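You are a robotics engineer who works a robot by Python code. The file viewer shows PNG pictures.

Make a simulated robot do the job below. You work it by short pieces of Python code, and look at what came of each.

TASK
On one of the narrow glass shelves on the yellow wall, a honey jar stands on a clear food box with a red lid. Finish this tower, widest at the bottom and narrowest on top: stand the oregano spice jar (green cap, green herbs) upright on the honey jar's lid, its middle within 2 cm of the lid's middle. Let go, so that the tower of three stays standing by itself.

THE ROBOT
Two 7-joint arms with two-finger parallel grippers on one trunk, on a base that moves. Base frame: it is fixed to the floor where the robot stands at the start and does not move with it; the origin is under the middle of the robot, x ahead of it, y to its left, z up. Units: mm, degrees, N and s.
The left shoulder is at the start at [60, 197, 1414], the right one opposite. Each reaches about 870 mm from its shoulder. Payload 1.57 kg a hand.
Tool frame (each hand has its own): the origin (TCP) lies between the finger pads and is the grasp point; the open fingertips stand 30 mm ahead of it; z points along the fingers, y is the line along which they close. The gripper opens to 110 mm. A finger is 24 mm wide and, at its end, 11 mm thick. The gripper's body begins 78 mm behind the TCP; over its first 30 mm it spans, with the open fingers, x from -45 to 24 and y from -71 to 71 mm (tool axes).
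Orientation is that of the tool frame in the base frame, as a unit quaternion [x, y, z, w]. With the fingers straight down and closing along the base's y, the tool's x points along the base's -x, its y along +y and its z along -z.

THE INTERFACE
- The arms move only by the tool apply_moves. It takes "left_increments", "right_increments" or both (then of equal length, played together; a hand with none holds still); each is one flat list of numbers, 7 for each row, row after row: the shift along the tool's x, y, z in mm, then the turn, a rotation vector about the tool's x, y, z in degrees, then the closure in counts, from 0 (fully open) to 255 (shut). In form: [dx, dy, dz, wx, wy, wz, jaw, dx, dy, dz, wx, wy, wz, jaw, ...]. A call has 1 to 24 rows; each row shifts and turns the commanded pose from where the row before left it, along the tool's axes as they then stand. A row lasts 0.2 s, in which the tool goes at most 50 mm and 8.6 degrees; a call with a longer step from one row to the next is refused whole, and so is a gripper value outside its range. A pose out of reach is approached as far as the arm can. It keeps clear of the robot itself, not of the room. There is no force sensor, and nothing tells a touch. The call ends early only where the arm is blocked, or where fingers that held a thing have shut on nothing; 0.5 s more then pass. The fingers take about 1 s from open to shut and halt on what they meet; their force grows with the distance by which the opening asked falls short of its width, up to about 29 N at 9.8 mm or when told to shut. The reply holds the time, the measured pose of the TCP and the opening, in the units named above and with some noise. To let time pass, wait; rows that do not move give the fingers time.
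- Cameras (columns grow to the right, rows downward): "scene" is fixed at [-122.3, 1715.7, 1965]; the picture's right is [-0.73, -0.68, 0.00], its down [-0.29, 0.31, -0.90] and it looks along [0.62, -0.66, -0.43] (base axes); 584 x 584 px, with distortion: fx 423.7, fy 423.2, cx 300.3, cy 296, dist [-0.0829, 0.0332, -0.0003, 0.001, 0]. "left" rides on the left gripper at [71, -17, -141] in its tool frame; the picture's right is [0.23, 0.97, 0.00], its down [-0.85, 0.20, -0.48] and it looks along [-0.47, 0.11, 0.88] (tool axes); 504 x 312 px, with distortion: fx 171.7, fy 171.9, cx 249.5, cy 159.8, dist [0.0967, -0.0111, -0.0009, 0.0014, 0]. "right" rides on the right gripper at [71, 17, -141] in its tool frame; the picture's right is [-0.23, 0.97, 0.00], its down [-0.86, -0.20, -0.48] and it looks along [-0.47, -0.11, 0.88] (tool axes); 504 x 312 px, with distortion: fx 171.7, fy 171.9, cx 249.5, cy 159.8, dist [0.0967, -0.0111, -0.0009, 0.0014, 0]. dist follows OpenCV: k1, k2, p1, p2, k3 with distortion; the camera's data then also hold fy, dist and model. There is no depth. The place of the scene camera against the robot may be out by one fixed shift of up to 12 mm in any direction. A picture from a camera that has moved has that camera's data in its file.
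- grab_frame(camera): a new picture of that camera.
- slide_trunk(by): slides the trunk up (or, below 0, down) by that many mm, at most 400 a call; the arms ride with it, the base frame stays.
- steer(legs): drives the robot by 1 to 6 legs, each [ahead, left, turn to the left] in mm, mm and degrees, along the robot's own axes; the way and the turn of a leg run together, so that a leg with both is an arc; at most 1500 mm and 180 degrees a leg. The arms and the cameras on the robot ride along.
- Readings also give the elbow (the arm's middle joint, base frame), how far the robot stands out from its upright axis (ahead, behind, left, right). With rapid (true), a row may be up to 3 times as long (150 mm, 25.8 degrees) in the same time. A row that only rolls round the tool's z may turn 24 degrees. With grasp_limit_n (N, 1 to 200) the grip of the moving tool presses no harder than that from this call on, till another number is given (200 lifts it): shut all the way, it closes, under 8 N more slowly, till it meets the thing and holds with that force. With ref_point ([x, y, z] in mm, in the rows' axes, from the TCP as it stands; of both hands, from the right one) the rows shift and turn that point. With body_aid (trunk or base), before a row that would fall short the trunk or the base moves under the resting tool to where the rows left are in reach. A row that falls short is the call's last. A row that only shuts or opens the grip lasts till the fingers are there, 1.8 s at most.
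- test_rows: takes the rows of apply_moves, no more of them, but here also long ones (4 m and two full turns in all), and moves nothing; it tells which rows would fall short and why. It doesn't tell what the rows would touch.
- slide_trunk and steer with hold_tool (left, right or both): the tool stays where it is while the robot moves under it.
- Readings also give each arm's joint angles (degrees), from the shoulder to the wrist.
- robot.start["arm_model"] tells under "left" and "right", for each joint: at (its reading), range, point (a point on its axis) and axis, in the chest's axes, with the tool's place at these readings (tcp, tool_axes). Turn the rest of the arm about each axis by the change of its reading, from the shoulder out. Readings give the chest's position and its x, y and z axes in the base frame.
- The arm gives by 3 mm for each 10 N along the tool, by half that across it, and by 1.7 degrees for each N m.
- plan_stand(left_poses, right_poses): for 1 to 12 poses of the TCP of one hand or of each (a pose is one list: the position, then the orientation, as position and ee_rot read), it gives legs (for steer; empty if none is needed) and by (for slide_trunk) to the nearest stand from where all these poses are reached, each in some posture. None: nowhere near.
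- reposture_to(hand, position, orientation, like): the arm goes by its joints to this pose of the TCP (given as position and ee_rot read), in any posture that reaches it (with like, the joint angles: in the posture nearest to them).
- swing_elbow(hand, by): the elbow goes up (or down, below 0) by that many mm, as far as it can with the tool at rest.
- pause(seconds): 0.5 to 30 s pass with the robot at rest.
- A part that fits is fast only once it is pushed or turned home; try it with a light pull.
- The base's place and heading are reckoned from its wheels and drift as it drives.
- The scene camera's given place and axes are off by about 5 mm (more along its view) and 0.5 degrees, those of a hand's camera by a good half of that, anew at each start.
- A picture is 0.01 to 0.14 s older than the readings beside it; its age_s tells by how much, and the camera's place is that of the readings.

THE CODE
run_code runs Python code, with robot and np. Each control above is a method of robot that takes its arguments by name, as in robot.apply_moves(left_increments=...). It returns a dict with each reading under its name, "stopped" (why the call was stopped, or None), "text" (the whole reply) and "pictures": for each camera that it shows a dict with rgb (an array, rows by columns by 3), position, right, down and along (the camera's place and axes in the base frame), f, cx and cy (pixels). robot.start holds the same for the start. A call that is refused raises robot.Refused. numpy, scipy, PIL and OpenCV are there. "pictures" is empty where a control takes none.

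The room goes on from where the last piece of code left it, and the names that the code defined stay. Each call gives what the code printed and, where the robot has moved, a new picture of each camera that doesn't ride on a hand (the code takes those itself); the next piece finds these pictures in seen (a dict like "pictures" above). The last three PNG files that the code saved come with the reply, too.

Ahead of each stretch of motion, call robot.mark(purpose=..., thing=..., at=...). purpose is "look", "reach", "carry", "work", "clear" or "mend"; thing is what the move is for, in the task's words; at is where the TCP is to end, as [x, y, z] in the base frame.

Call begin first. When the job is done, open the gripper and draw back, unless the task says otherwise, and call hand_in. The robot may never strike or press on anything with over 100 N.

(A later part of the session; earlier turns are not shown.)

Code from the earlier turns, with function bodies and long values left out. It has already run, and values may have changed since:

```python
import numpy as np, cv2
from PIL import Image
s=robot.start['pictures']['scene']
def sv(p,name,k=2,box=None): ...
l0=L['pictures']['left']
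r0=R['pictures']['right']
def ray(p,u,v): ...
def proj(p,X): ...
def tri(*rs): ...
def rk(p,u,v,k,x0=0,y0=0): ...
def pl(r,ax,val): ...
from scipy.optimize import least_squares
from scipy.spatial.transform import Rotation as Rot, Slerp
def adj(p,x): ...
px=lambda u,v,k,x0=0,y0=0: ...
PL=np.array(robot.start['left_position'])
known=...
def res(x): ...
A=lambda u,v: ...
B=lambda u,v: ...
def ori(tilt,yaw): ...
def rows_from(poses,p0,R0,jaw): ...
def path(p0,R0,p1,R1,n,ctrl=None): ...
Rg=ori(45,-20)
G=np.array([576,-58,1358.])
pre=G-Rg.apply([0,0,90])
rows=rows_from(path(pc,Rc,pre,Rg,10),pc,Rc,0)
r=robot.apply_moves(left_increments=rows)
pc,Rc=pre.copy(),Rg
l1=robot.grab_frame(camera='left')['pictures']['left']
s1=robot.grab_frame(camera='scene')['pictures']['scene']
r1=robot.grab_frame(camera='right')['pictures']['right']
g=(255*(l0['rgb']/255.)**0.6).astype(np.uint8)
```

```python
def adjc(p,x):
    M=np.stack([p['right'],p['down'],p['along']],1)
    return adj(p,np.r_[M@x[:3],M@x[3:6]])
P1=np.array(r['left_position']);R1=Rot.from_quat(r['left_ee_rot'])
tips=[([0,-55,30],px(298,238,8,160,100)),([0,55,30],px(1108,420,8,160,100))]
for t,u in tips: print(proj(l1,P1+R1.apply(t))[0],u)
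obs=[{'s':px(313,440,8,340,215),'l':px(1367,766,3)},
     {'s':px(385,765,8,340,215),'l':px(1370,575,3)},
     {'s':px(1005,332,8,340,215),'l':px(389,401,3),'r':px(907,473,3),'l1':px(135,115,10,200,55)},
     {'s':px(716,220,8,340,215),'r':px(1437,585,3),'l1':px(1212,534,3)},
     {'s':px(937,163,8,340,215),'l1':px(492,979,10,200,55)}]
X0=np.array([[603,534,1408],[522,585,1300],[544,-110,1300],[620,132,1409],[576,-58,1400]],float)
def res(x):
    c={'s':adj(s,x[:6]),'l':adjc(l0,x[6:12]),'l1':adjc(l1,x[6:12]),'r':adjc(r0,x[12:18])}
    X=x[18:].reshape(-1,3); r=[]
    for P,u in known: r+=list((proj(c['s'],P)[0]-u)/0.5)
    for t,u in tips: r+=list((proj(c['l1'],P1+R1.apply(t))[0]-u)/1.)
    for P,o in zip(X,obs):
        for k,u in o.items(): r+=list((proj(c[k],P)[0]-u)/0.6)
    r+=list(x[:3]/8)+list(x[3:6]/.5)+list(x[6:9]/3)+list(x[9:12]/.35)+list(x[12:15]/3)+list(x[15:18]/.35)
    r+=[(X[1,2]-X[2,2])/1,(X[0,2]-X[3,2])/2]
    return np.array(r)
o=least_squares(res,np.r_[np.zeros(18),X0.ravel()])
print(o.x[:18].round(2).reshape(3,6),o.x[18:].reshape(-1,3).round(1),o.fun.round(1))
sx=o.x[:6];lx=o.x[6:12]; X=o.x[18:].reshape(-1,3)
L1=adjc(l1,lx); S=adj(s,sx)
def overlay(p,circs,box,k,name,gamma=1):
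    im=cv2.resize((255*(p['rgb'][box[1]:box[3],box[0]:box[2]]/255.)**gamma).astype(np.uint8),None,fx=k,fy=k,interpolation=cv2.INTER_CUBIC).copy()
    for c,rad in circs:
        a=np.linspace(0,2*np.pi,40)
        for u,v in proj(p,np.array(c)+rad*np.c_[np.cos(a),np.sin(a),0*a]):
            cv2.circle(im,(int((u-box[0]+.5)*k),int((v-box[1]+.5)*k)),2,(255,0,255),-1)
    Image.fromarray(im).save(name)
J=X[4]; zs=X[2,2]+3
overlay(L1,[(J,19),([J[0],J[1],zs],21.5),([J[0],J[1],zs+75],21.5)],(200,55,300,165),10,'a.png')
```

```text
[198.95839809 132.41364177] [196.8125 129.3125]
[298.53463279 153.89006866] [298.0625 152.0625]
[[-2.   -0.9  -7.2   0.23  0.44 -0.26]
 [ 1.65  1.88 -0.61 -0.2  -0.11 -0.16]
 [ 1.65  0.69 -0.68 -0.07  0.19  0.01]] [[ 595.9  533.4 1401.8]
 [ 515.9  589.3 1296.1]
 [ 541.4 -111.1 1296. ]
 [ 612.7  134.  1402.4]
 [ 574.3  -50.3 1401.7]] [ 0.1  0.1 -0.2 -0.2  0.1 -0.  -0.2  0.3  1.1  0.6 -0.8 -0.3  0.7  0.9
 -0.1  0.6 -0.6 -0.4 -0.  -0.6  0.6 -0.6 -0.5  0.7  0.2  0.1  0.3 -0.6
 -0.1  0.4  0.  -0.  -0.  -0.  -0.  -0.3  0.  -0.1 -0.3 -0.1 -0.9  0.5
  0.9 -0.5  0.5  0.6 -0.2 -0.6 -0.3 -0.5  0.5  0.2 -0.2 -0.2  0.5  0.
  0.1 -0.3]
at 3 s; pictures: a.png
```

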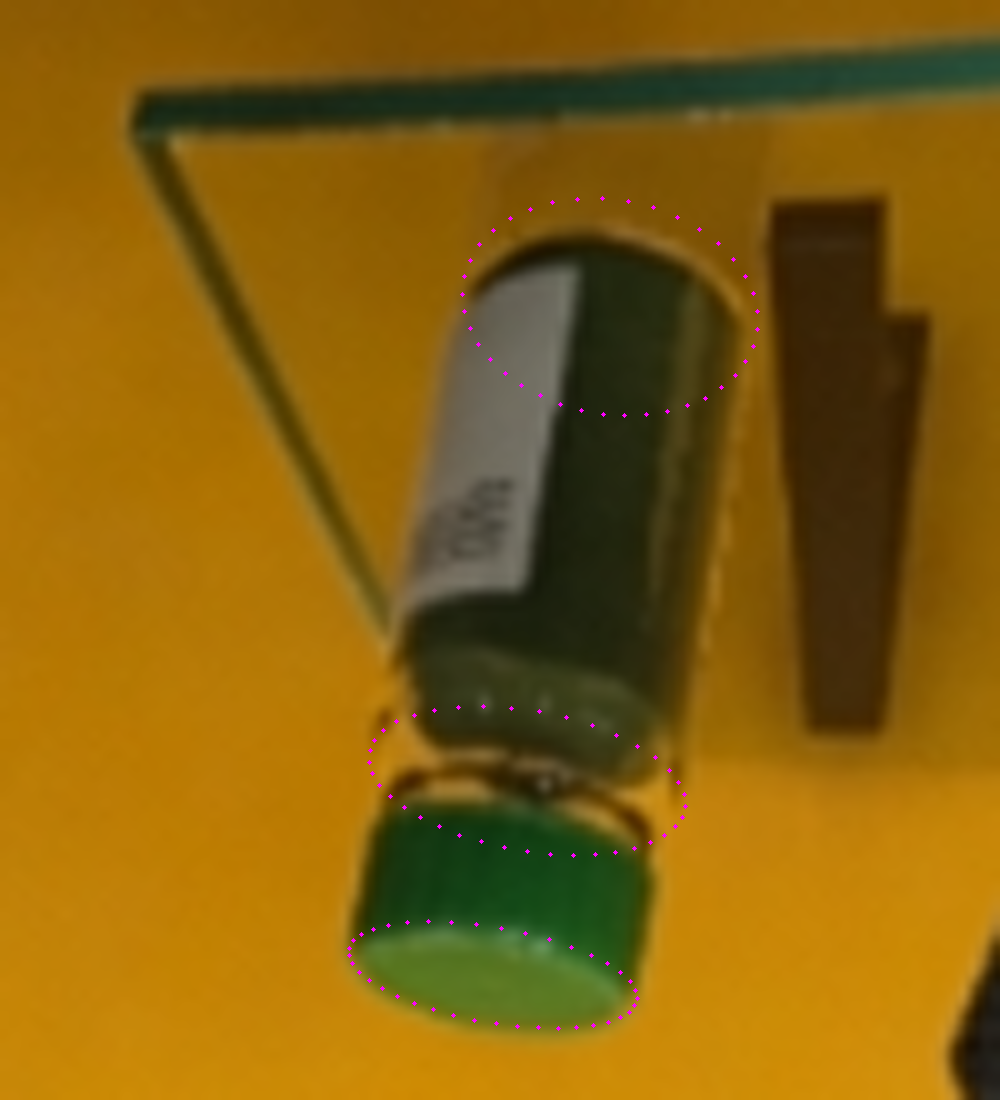

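```python
G=np.array([574.5,-50.4,1352.])
robot.mark(purpose='reach',thing='oregano spice jar',at=G.tolist())
rows=rows_from(path(P1,Rg,G,Rg,7),P1,Rg,[10,25,40,55,70,80,80])+[0,0,0,0,0,0,80]+[0,0,0,0,0,0,255]
r=robot.apply_moves(left_increments=rows,grasp_limit_n=20); print(r['text'])
P2=np.array(r['left_position']);R2=Rot.from_quat(r['left_ee_rot'])
l2=robot.grab_frame(camera='left')['pictures']['left']; s2=robot.grab_frame(camera='scene')['pictures']['scene']
overlay(adjc(l2,lx),[(J,19),([J[0],J[1],zs],21),([J[0],J[1],zs+75],21)],(170,70,340,250),6,'l.png',.7); sv(s2,'a.png',8,(400,170,520,290))
```

```text
time_s: 6.6
left_position: [574.5, -52.5, 1352.9]
left_ee_rot: [0.159, 0.91, -0.065, 0.378]
left_width: 42.6
left_joint angles: [-31.4, 19.3, -3.4, 110.3, -42.4, 7.7, 48.8]
left_elbow: [180.1, 127.2, 1694.9]
right_position: [401.5, -206.4, 1511.9]
right_ee_rot: [0.0, 1.0, 0.001, -0.001]
right_width: 109.9
right_joint angles: [-25.2, -1.4, -25.9, 92.1, -0.6, 89.1, -0.7]
right_elbow: [88.4, -199.2, 1730.3]
left joints allow a turn about the tool's z of: [250.0, -220.0]
trunk travel left (down, up): [-909.0, 81.0]
robot x, y, heading: [-3.7, 2.4, 0.2]
stands out: [612.0, 290.0, 288.0, 288.0]
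chest position: [2.3, 0.3, 1414.5]
chest axes: [[1.0, 0.0, -0.0016], [0.0, 1.0, 0.0009], [0.0016, -0.0009, 1.0]]
at 7 s; pictures: scene, l.png, a.png
```

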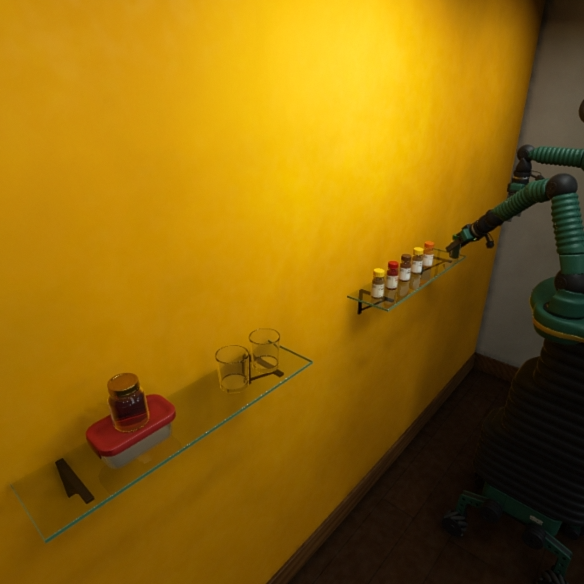

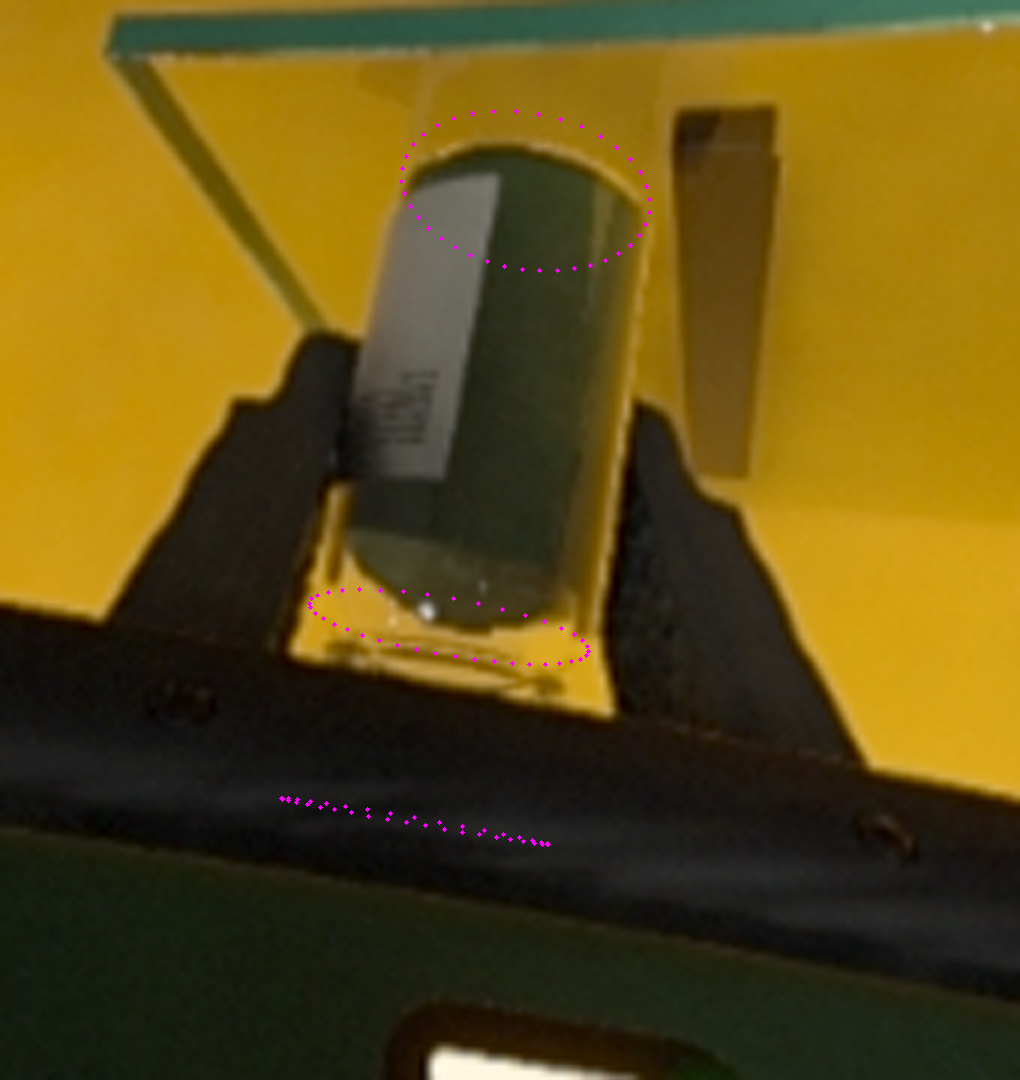

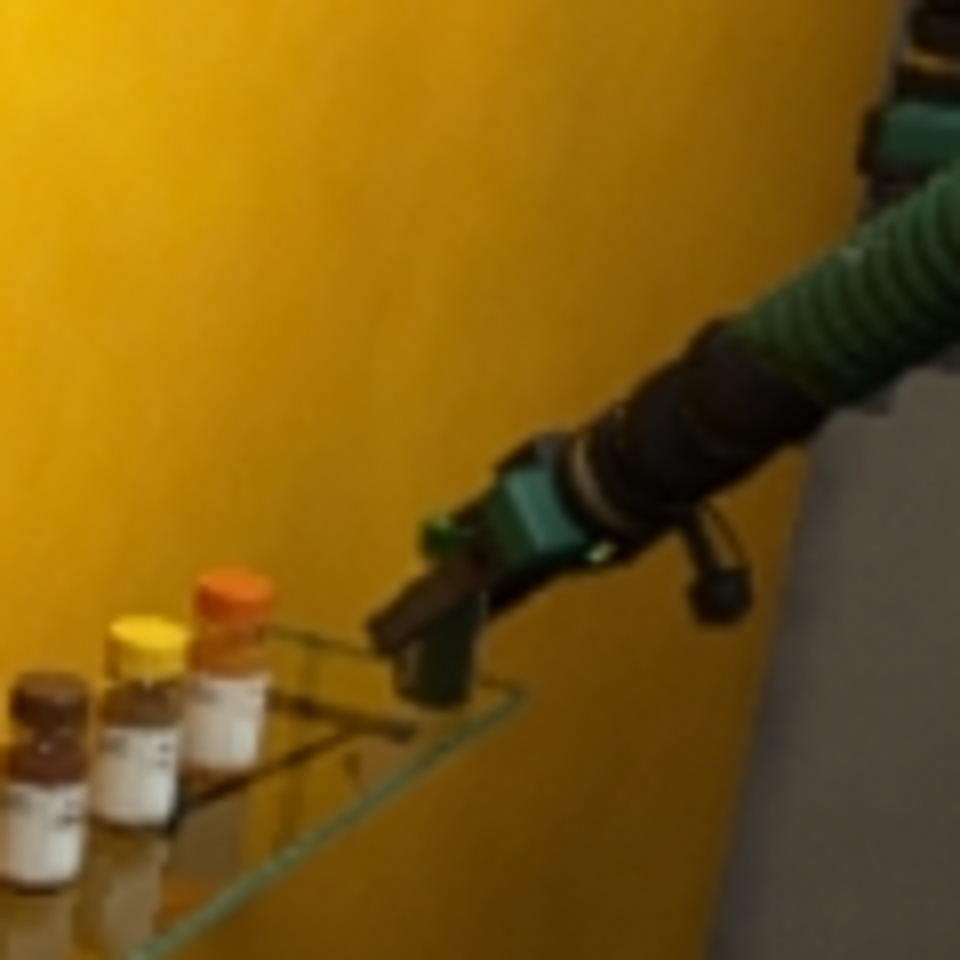

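```python
L2=adjc(l2,lx)
print('shelf top corner',tri(rk(L2,104,56,6,170,70),rk(L1,130,138,10,200,55),rk(adjc(l0,lx),387,403,3),rk(adjc(r0,o.x[12:18]),907,475,3)))
print('shelf low corner',pl(rk(L2,114,17,6,170,70),0,541.4),pl(rk(L2,104,56,6,170,70),0,541.4))
def floorview(p,name,k):
    im=cv2.resize((255*(p['rgb']/255.)**.5).astype(np.uint8),None,fx=k,fy=k).copy()
    for x in (-290,0,290):
        for y in range(0,1500,50):
            Q=np.array([x,y,0.]); c=Q-p['position']
            if c@p['along']/np.linalg.norm(c)>.45:
                u,v=proj(p,Q)[0]; cv2.circle(im,(int(u*k),int(v*k)),2,(0,255,255),-1)
    Image.fromarray(im).save(name)
floorview(l0,'a.png',3); floorview(S,'b.png',2)
Rp=ori(45,15); C=np.array([490,315,1560.])
rows=rows_from(path(P2,Rg,C,Rp,18,ctrl=[P2+[0,0,150],[490,0,1560]]),P2,Rg,255)
print(np.round([p for p,_ in path(P2,Rg,C,Rp,18,ctrl=[P2+[0,0,150],[490,0,1560]])]))
print(np.linalg.norm(np.reshape(rows,(-1,7))[:,:3],axis=1).round())
ex=rows_from([(np.array([575,338,1540.]),Rp),(np.array([575,338,1500.]),Rp)],C,Rp,255)
print(robot.test_rows(left_increments=rows+ex)['text'])
```

```text
shelf top corner (array([ 542.1, -111.3, 1298.6]), [1.5, 0.9, 1.4, 1.0])
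shelf low corner [ 541.4 -109.3 1293.9] [ 541.4 -109.1 1300.9]
[[ 574.  -52. 1357.]
 [ 574.  -52. 1368.]
 [ 573.  -52. 1385.]
 [ 571.  -50. 1405.]
 [ 567.  -45. 1428.]
 [ 560.  -38. 1451.]
 [ 552.  -27. 1474.]
 [ 543.  -10. 1495.]
 [ 532.   13. 1513.]
 [ 522.   43. 1528.]
 [ 512.   78. 1539.]
 [ 504.  119. 1548.]
 [ 498.  163. 1554.]
 [ 494.  208. 1557.]
 [ 491.  249. 1559.]
 [ 490.  284. 1560.]
 [ 490.  307. 1560.]
 [ 490.  315. 1560.]]
[ 4. 11. 17. 21. 24. 25. 27. 28. 31. 35. 39. 43. 45. 45. 41. 34. 23.  8.]
every row is in reach
at 7 s; pictures: scene, a.png, b.png
```

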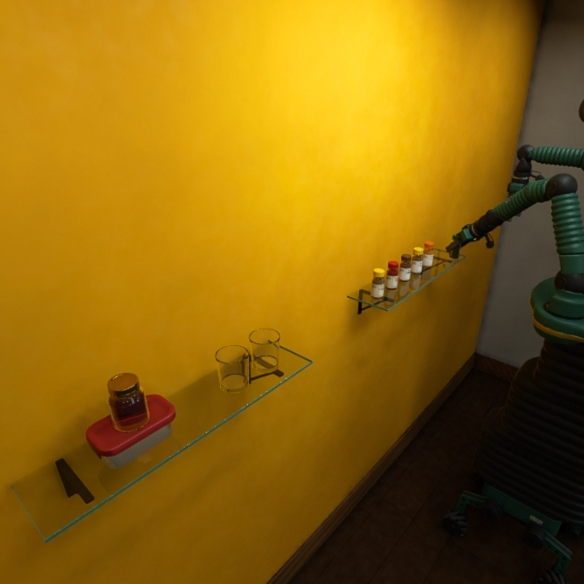

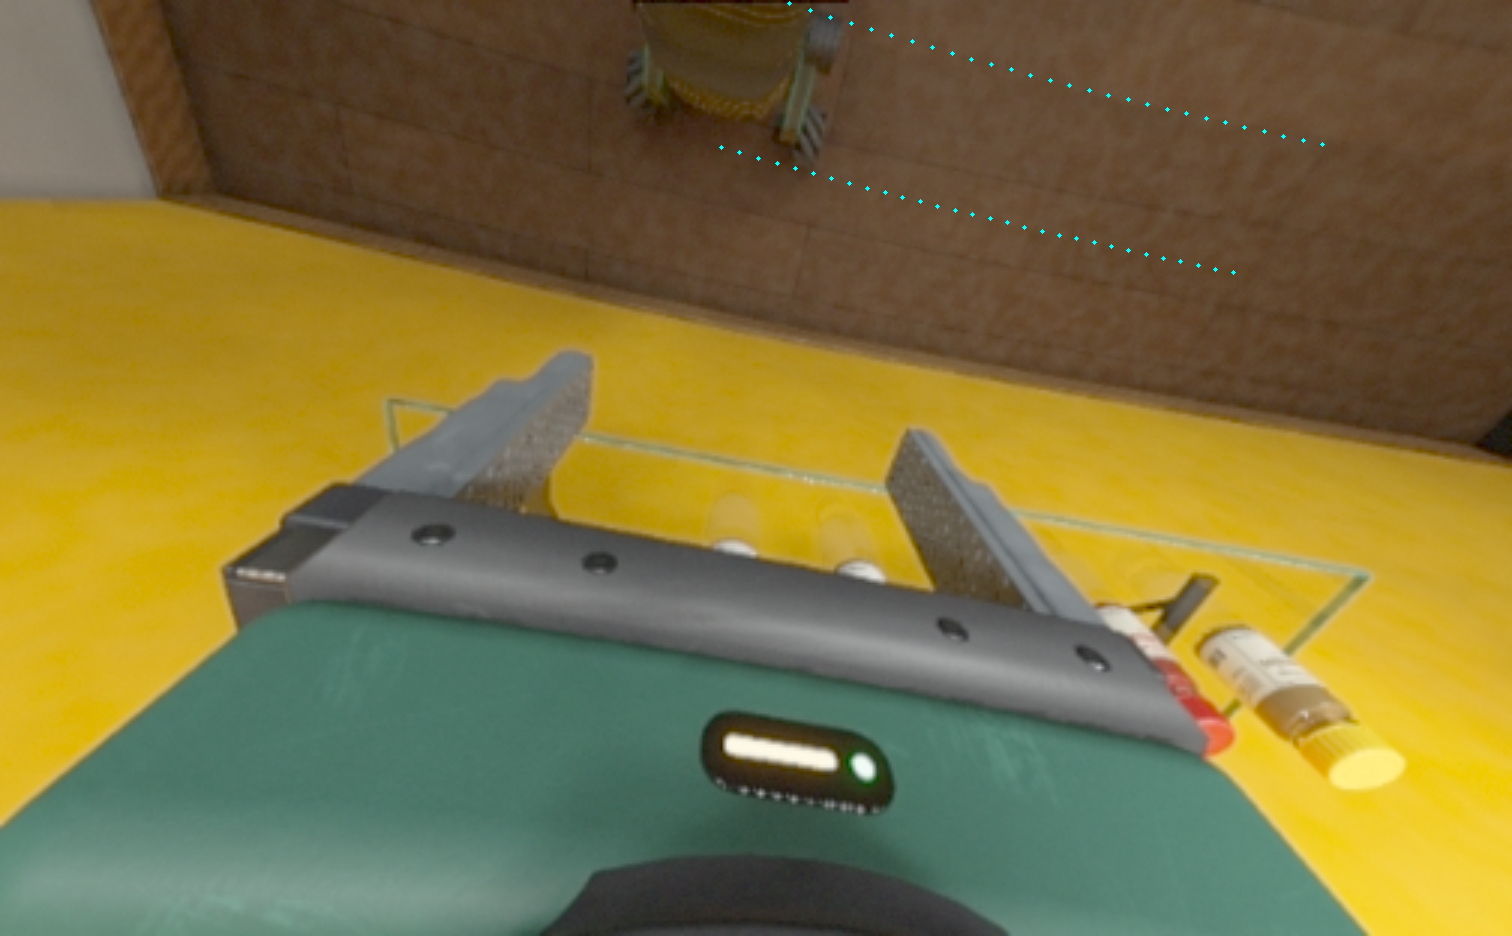

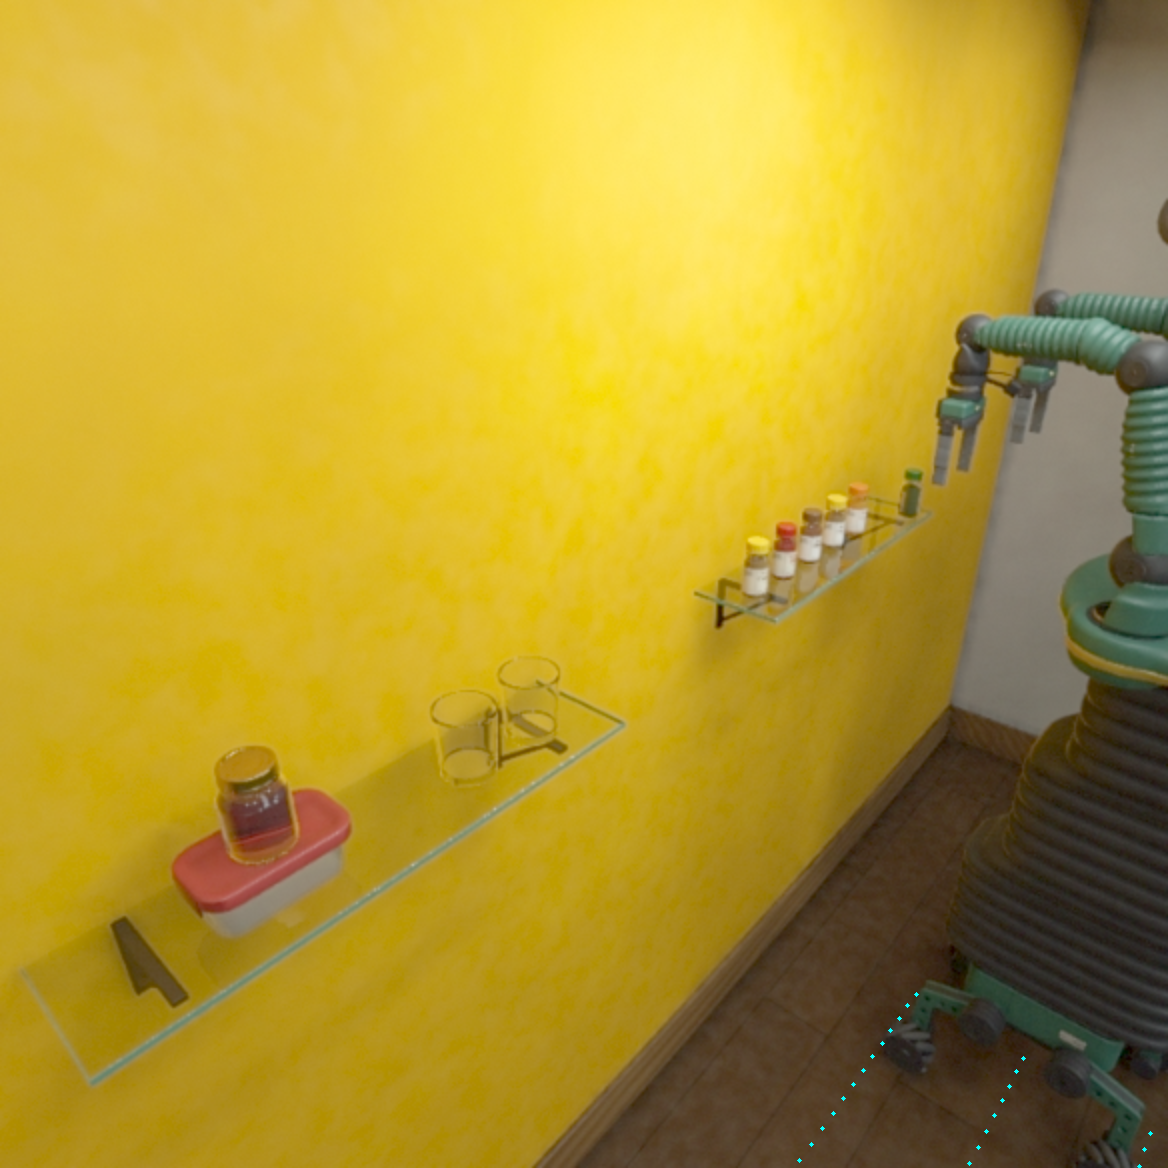

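```python
robot.mark(purpose='carry',thing='oregano spice jar',at=[575,1468,1506])
C=np.array([490,230,1555.])
rows=rows_from(path(P2,Rg,C,Rp,16,ctrl=[P2+[0,0,150],[490,0,1555]]),P2,Rg,255)
print(np.linalg.norm(np.reshape(rows,(-1,7))[:,:3],axis=1).max())
r=robot.apply_moves(left_increments=rows); print(r['text'])
if r['stopped'] is None and r['left_width']>38:
    r=robot.steer(legs=[[0,1130,0]]); print(r['text'])
P3=np.array(r['left_position']);R3=Rot.from_quat(r['left_ee_rot'])
l3=robot.grab_frame(camera='left')['pictures']['left']; s3=robot.grab_frame(camera='scene')['pictures']['scene']; r3=robot.grab_frame(camera='right')['pictures']['right']
sv(l3,'l.png',3); sv(s3,'s.png',4,(40,230,340,530)); sv(r3,'r.png',3)
```

```text
38.4573640453025
time_s: 10.7
left_position: [488.8, 232.2, 1554.1]
left_ee_rot: [-0.12, 0.915, 0.05, 0.381]
left_width: 42.6
left_joint angles: [-19.5, -16.4, -13.2, 111.6, -26.6, 43.7, 32.9]
left_elbow: [13.9, 224.0, 1721.9]
right_position: [401.4, -204.3, 1511.3]
right_ee_rot: [0.0, 1.0, 0.0, -0.001]
right_width: 109.9
right_joint angles: [-25.1, -1.3, -25.9, 92.0, -0.5, 89.1, -0.8]
right_elbow: [87.5, -199.5, 1724.7]
left joints allow a turn about the tool's z of: [210.0, -160.0]
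trunk travel left (down, up): [-909.0, 81.0]
robot x, y, heading: [-3.7, 2.4, 0.2]
stands out: [526.0, 290.0, 283.0, 286.0]
chest position: [1.5, 0.2, 1412.7]
chest axes: [[1.0, 0.0, -0.0014], [0.0, 1.0, -0.0002], [0.0014, 0.0002, 1.0]]
time_s: 16.7
left_position: [494.8, 1365.3, 1554.7]
left_ee_rot: [-0.119, 0.916, 0.051, 0.381]
left_width: 42.6
left_joint angles: [-19.5, -16.4, -13.0, 111.6, -26.7, 43.7, 33.2]
left_elbow: [17.0, 1361.1, 1722.0]
right_position: [403.8, 930.6, 1510.4]
right_ee_rot: [0.002, 1.0, 0.0, 0.0]
right_width: 109.9
right_joint angles: [-25.1, -1.3, -25.9, 92.0, -0.5, 89.1, -0.8]
right_elbow: [90.0, 935.3, 1725.9]
trunk travel left (down, up): [-909.0, 81.0]
robot x, y, heading: [2.3, 1137.4, -0.3]
stands out: [526.0, 292.0, 282.0, 287.0]
chest position: [5.7, 1138.7, 1412.3]
chest axes: [[1.0, -0.0064, -0.0014], [0.0064, 1.0, 0.0009], [0.0014, -0.0009, 1.0]]
at 17 s; pictures: scene, l.png, s.png, r.png
```

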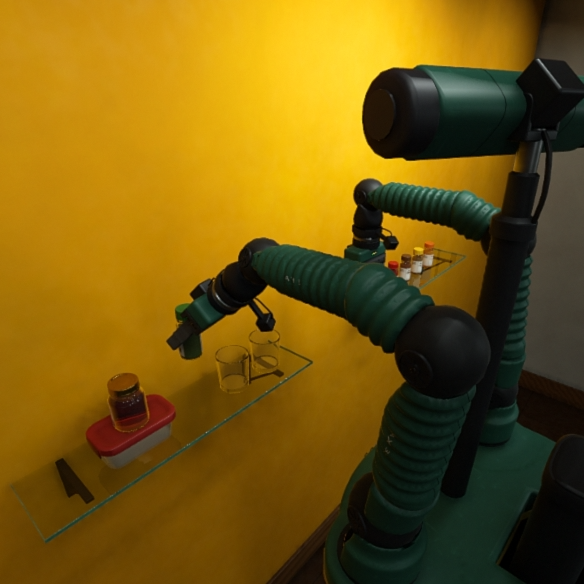

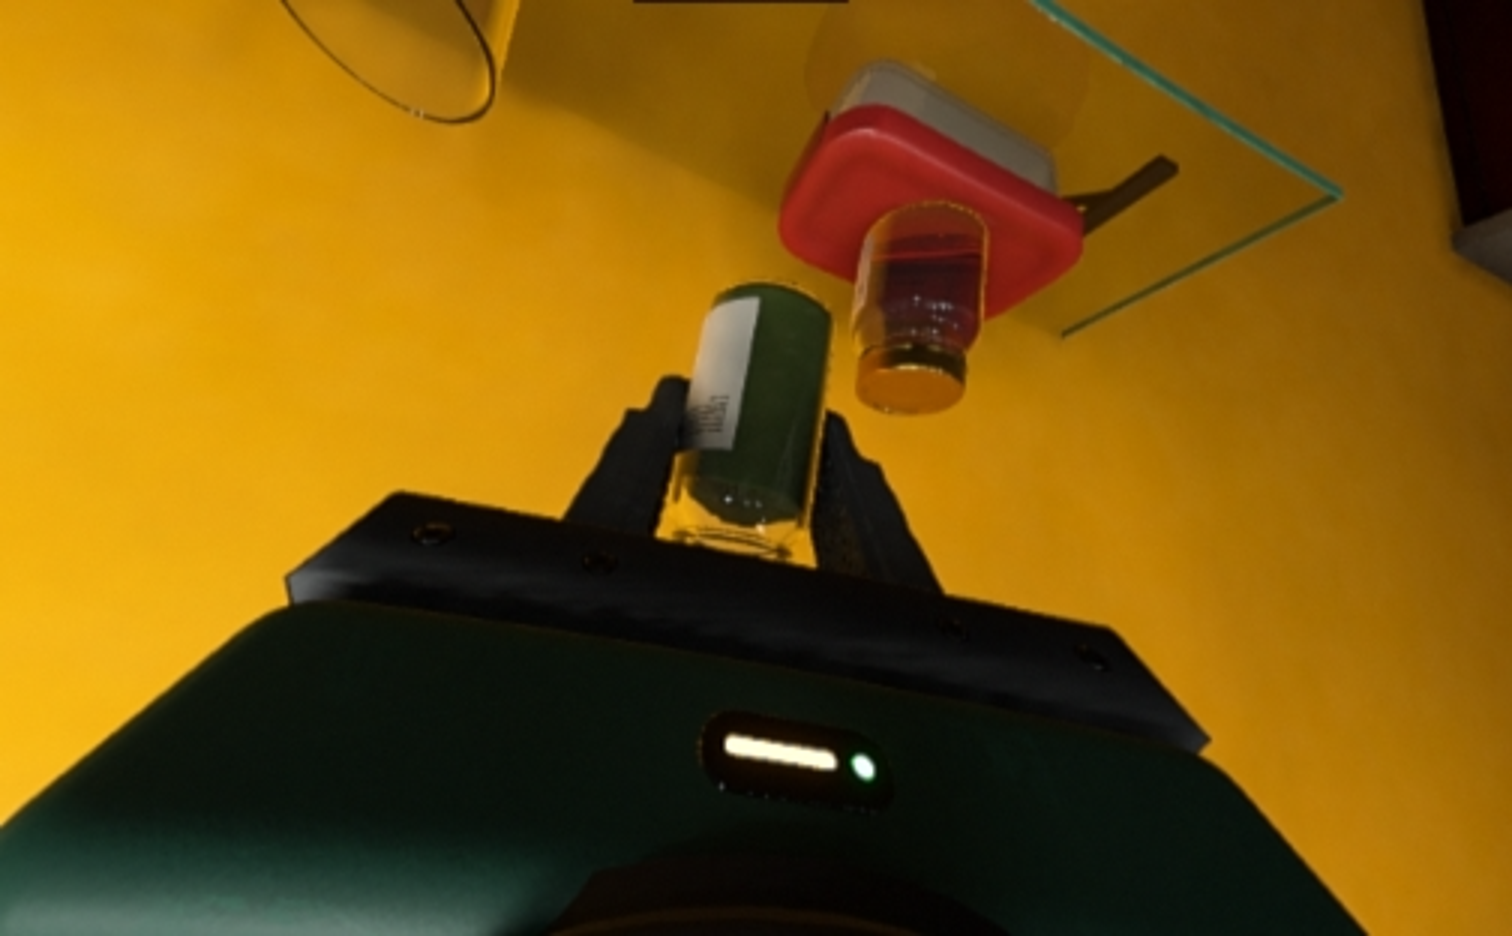

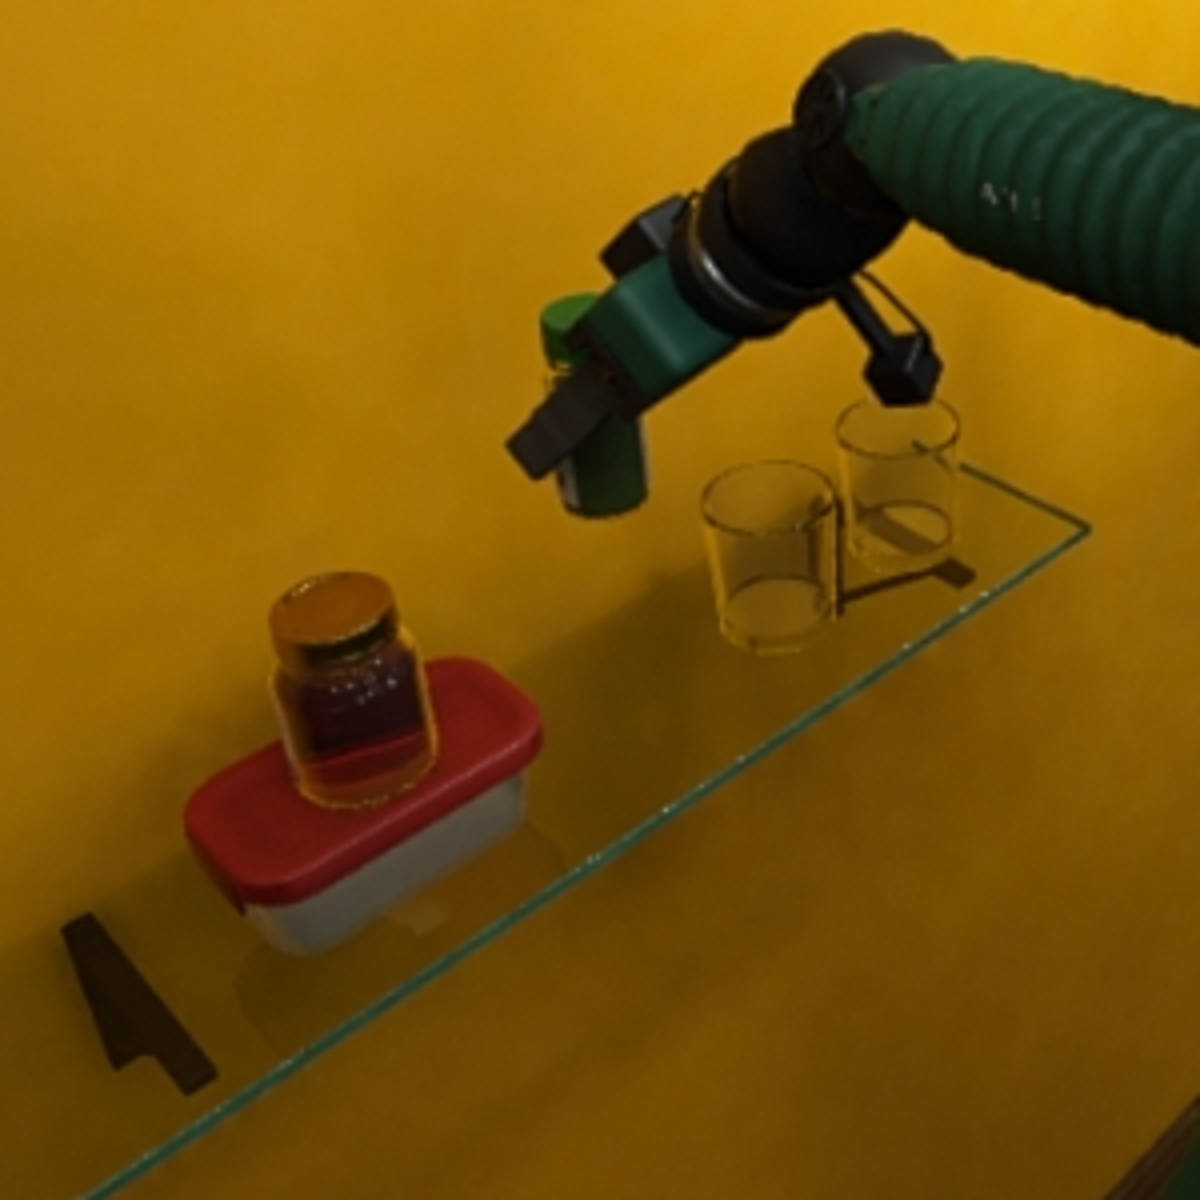

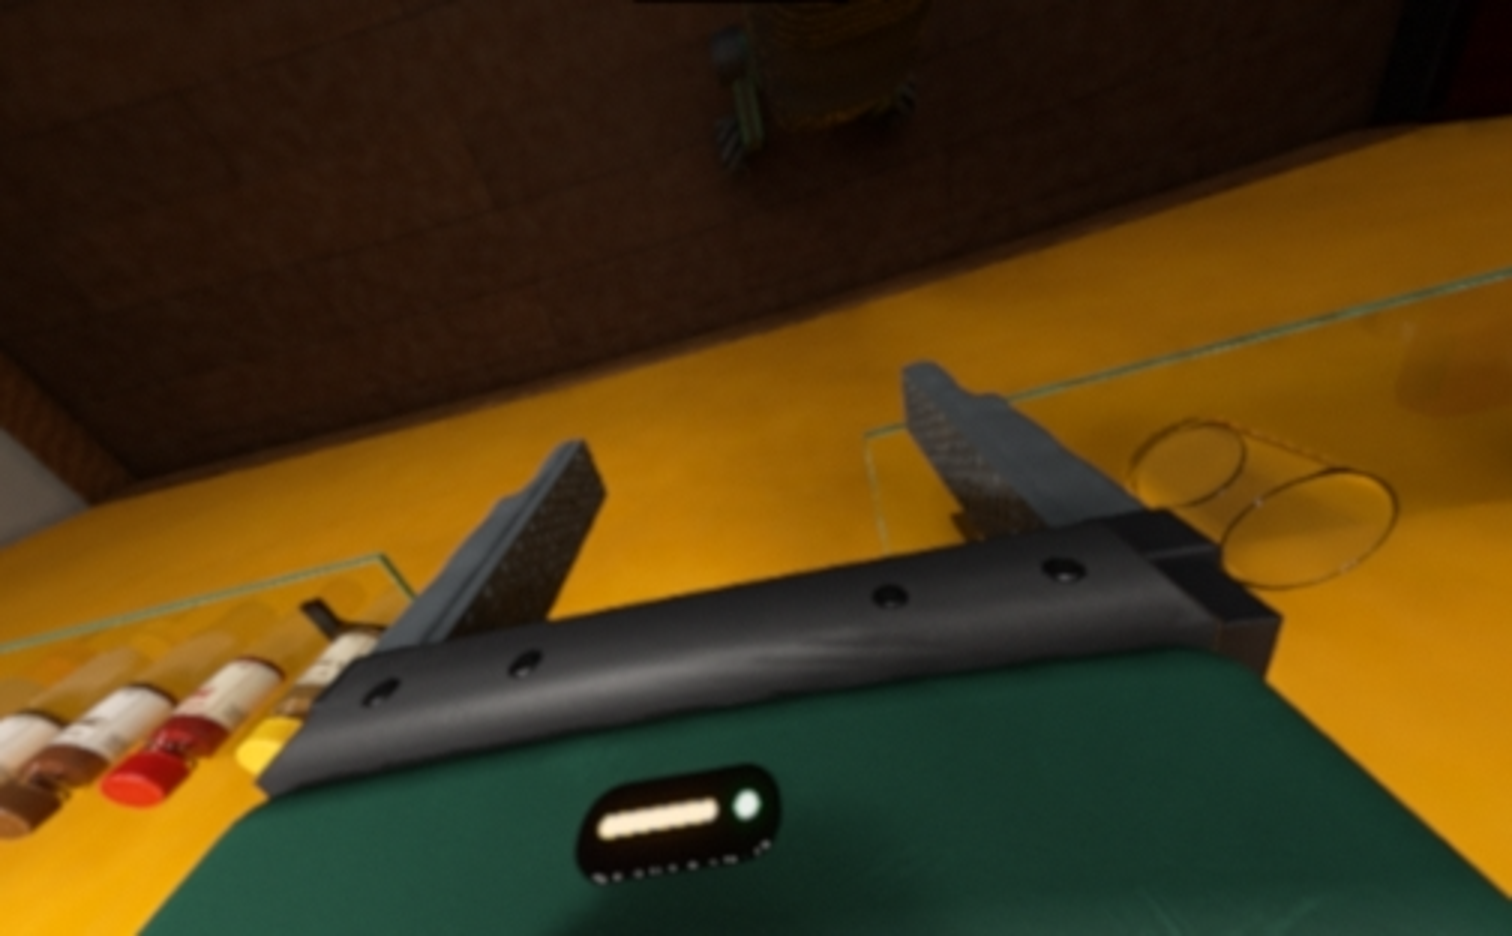

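```python
def avg(cam,n=5):
    ps=[robot.grab_frame(camera=cam)['pictures'][cam] for _ in range(n)]
    q=dict(ps[-1]); q['rgb']=np.mean([p['rgb'] for p in ps],0).astype(np.uint8)
    for k in('position','right','down','along'): q[k]=np.mean([p[k] for p in ps],0)
    return q
l3=avg('left',3); s3=avg('scene',3)
overlay(l3,[],(220,55,345,150),10,'a.png',.7); overlay(s3,[],(95,295,215,410),10,'b.png',.7)
L3=adjc(l3,lx);S3=adj(s3,sx)
print(tri(rk(L3,910,388,3),rk(S3,424,177,8,70,360)))
print(tri(rk(L3,1342,194,3),rk(S3,93,1082,2)))
print(tri(rk(L3,1062,335,3),rk(S3,22,970,2)))
print((proj(S3,[P3+R3.apply([0,32,30]),P3-[0,0,53],P3+[0,0,49]])-[95,295]+.5)*10)
```

```text
(array([ 556.9, 1473.8, 1466.4]), [0.0, 0.0])
(array([ 475.4, 1688.2, 1301.5]), [3.5, 3.5])
(array([ 640.9, 1694.9, 1301.8]), [2.1, 2.1])
[[700.32578894 521.71969334]
 [924.1376907  611.9887632 ]
 [858.6803297  142.05730904]]
at 17 s; pictures: a.png, b.png
```

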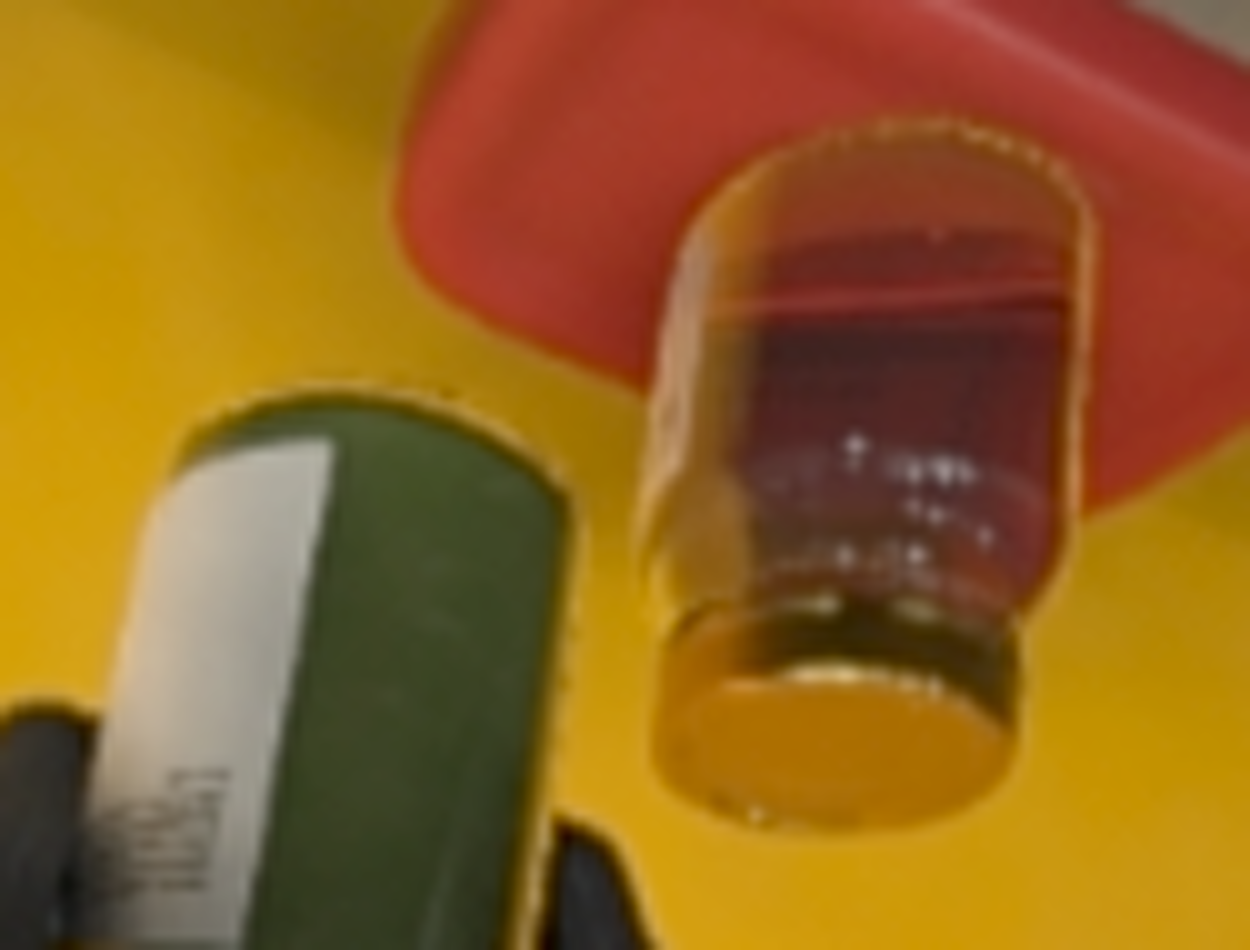

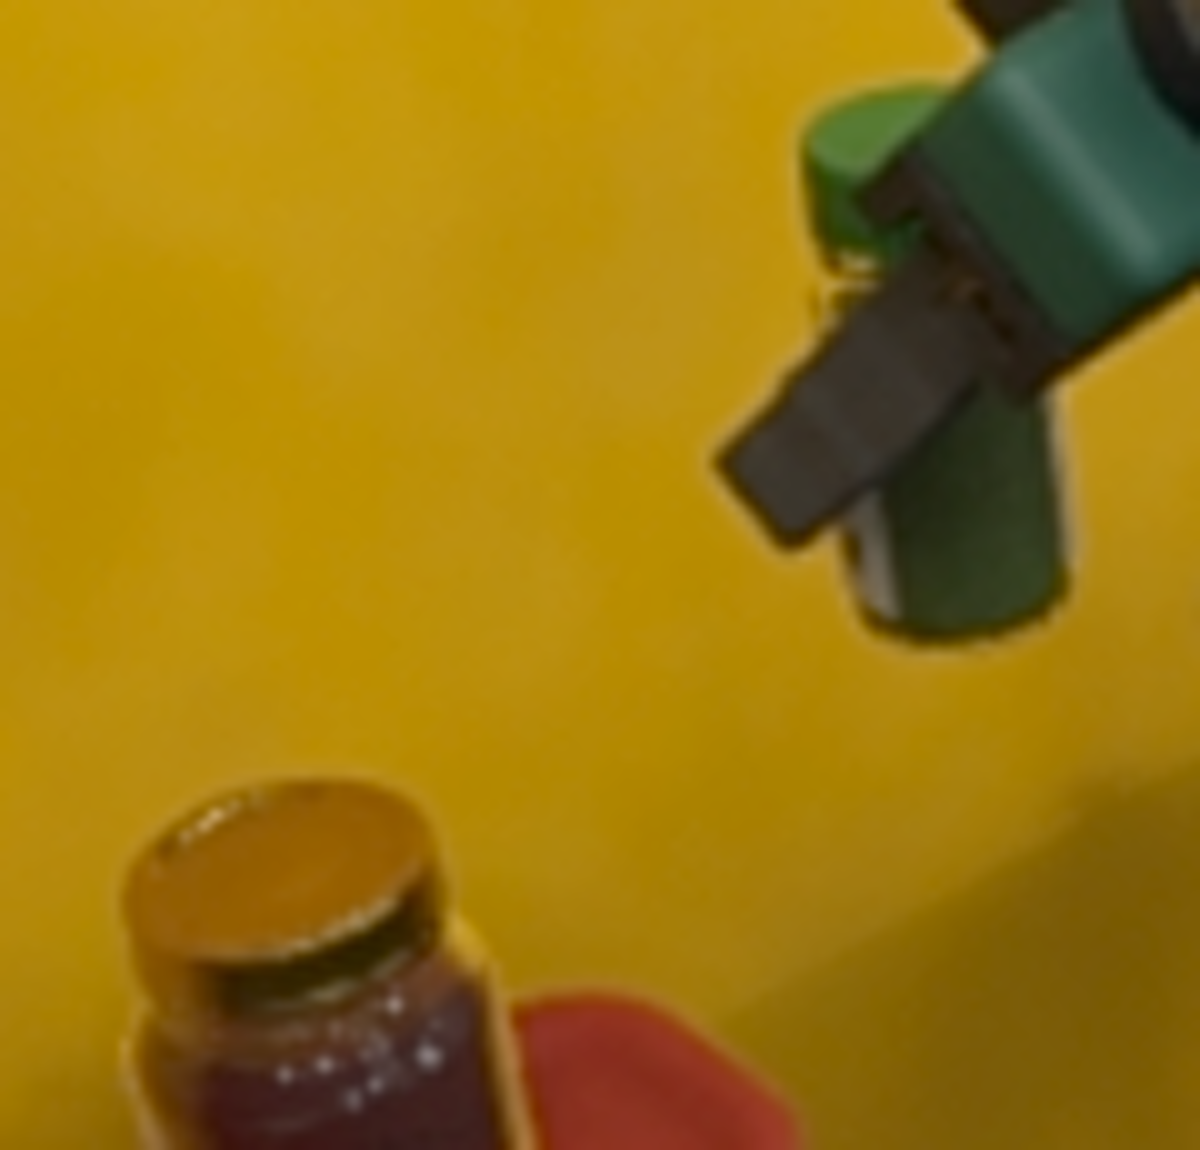

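```python
piv=np.array([500,1400,0.])
def drift(p,d):  # odometry -> world
    Rm=Rot.from_euler('z',d[2],degrees=True); q=dict(p)
    q['position']=Rm.apply(p['position']-piv)+piv+[d[0],d[1],d[3]]
    for k in('right','down','along'): q[k]=Rm.apply(p[k])
    return q
def dpt(P,d): return Rot.from_euler('z',d[2],degrees=True).apply(P-piv)+piv+[d[0],d[1],d[3]]
def ipt(P,d): return Rot.from_euler('z',-d[2],degrees=True).apply(P-piv-[d[0],d[1],d[3]])+piv
aa=np.linspace(0,2*np.pi,181)
def circ_res(cam,c,rad,pts):
    U=proj(cam,np.array(c)+rad*np.c_[np.cos(aa),np.sin(aa),0*aa]); out=[]
    for q in pts:
        i=np.argmin(np.linalg.norm((U[:-1]+U[1:])/2-q,axis=1)); t=U[i+1]-U[i]; t/=np.linalg.norm(t); e=q-U[i]
        out.append(t[0]*e[1]-t[1]*e[0])
    return np.array(out)
rimL=[px(*q,10,220,55) for q in [(652,735),(690,797),(760,825),(850,834),(940,818),(1000,780),(1012,745),(935,682),(830,668),(735,677)]]
rimS=[px(*q,10,95,295) for q in [(124,900),(160,840),(230,795),(320,778),(395,795),(433,850),(395,905),(320,948),(240,966)]]
obs2=[{'s':px(93,1082,2),'l3':px(1342,194,3)},{'s':px(22,970,2),'l3':px(1062,335,3)},{'s':px(1090,528,4,40,230),'r3':px(866,436,3)},
      {'s':px(203,1083,4,40,230),'l3':px(1171,162,3)}]
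def res2(x):
    r=list(res(x[:33])); d=x[33:37]; H=x[37:41]; Y=x[41:].reshape(-1,3); X=x[18:33].reshape(-1,3)
    c={'s':adj(s,x[:6]),'l3':drift(adjc(l3,x[6:12]),d),'r3':drift(adjc(r3,x[12:18]),d)}
    for P,ob,sg in zip(Y,obs2,[.6,1,.6,1]):
        for k,u in ob.items(): r+=list((proj(c[k],P)[0]-u)/sg)
    r+=list((proj(c['r3'],X[1])[0]-px(381,557,3))/.6)
    r+=list((proj(c['s'],dpt(P3+R3.apply([0,30,30]),d))[0]-px(750,506,10,95,295))/.7)
    r+=list(circ_res(c['l3'],H[:3],H[3],rimL)/.6)+list(circ_res(c['s'],H[:3],H[3],rimS)/.6)
    r+=list(d/[15,15,.7,1])+[(Y[0,2]-Y[1,2])/1.5,(Y[0,2]-Y[2,2])/1.5]
    return np.array(r)
o2=least_squares(res2,np.r_[o.x,0,0,0,0,557,1474,1466,28,475,1688,1300,641,1695,1300,503,990,1296,520,1620,1290],x_scale=1)
x=o2.x; d=x[33:37]; Hw=x[37:40]; Hr=x[40]; H=ipt(Hw,d)
print(x[:18].round(2).reshape(3,6),x[18:33].reshape(-1,3).round(1),d,Hw,Hr,H,x[41:].reshape(-1,3).round(1),o2.fun.round(1),sep='\n')
cov=np.linalg.inv(o2.jac.T@o2.jac); print(np.sqrt(np.diag(cov))[33:41])
sx=x[:6];lx=x[6:12]
cs=[(Hw,Hr),(dpt(P3-[0,0,53],d),21),(dpt(P3+[0,0,49],d),19)]
overlay(drift(adjc(l3,lx),d),cs,(220,55,345,150),10,'a.png',.7); overlay(adj(s3,sx),cs,(95,295,215,410),10,'b.png',.7)
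```

```text
[[-1.88 -0.7  -9.02  0.16  0.48 -0.25]
 [ 1.35  2.21 -1.03 -0.08 -0.02 -0.24]
 [ 1.59  0.25 -1.08 -0.04  0.18  0.04]]
[[ 595.1  534.4 1401.5]
 [ 514.9  590.4 1295.9]
 [ 541.  -111.1 1295.8]
 [ 612.5  134.4 1402.1]
 [ 574.2  -50.2 1401.6]]
[-6.34279022 -6.26801068  0.06502976  0.08941063]
[ 559.11993048 1472.78418566 1462.95815245]
28.366524615406913
[ 565.55240145 1478.97784634 1462.86874182]
[[ 471.5 1687.  1298.8]
 [ 638.3 1694.2 1298.7]
 [ 497.4  992.9 1298.6]
 [ 504.4 1599.9 1290. ]]
[ 0.  -0.1 -0.3 -0.3  0.  -0.  -0.2  0.3  1.3  0.7 -0.9 -0.2  0.7  0.9
 -0.1  0.6 -0.6 -0.4 -0.  -0.4  0.6 -0.5 -0.6  0.5  0.1  0.3  0.4 -0.6
 -0.1  0.4  0.1 -0.1 -0.1  0.  -0.  -0.3  0.  -0.1 -0.2 -0.1 -1.1  0.3
  1.  -0.5  0.4  0.7 -0.3 -0.2 -0.1 -0.7  0.5  0.1 -0.4 -0.1  0.5  0.1
  0.1 -0.3 -0.4 -0.2 -0.  -0.5  0.  -0.   0.1  0.1  0.1 -0.2  0.1 -0.
 -0.1 -0.1  0.  -0.1 -0.1 -0.1  0.4  0.1 -0.2 -0.7 -0.1  0.3  0.3 -0.1
 -0.2  0.  -0.1  0.3 -0.2 -0.1  0.7  0.6 -0.3  0.1 -0.2  0.1  0.5 -0.4
 -0.4  0.1  0.1  0.1  0.1]
[4.67851001 5.08009372 0.27533412 0.9730721  5.51801564 5.1152716
 1.68466015 0.41610929]
at 17 s; pictures: a.png, b.png
```

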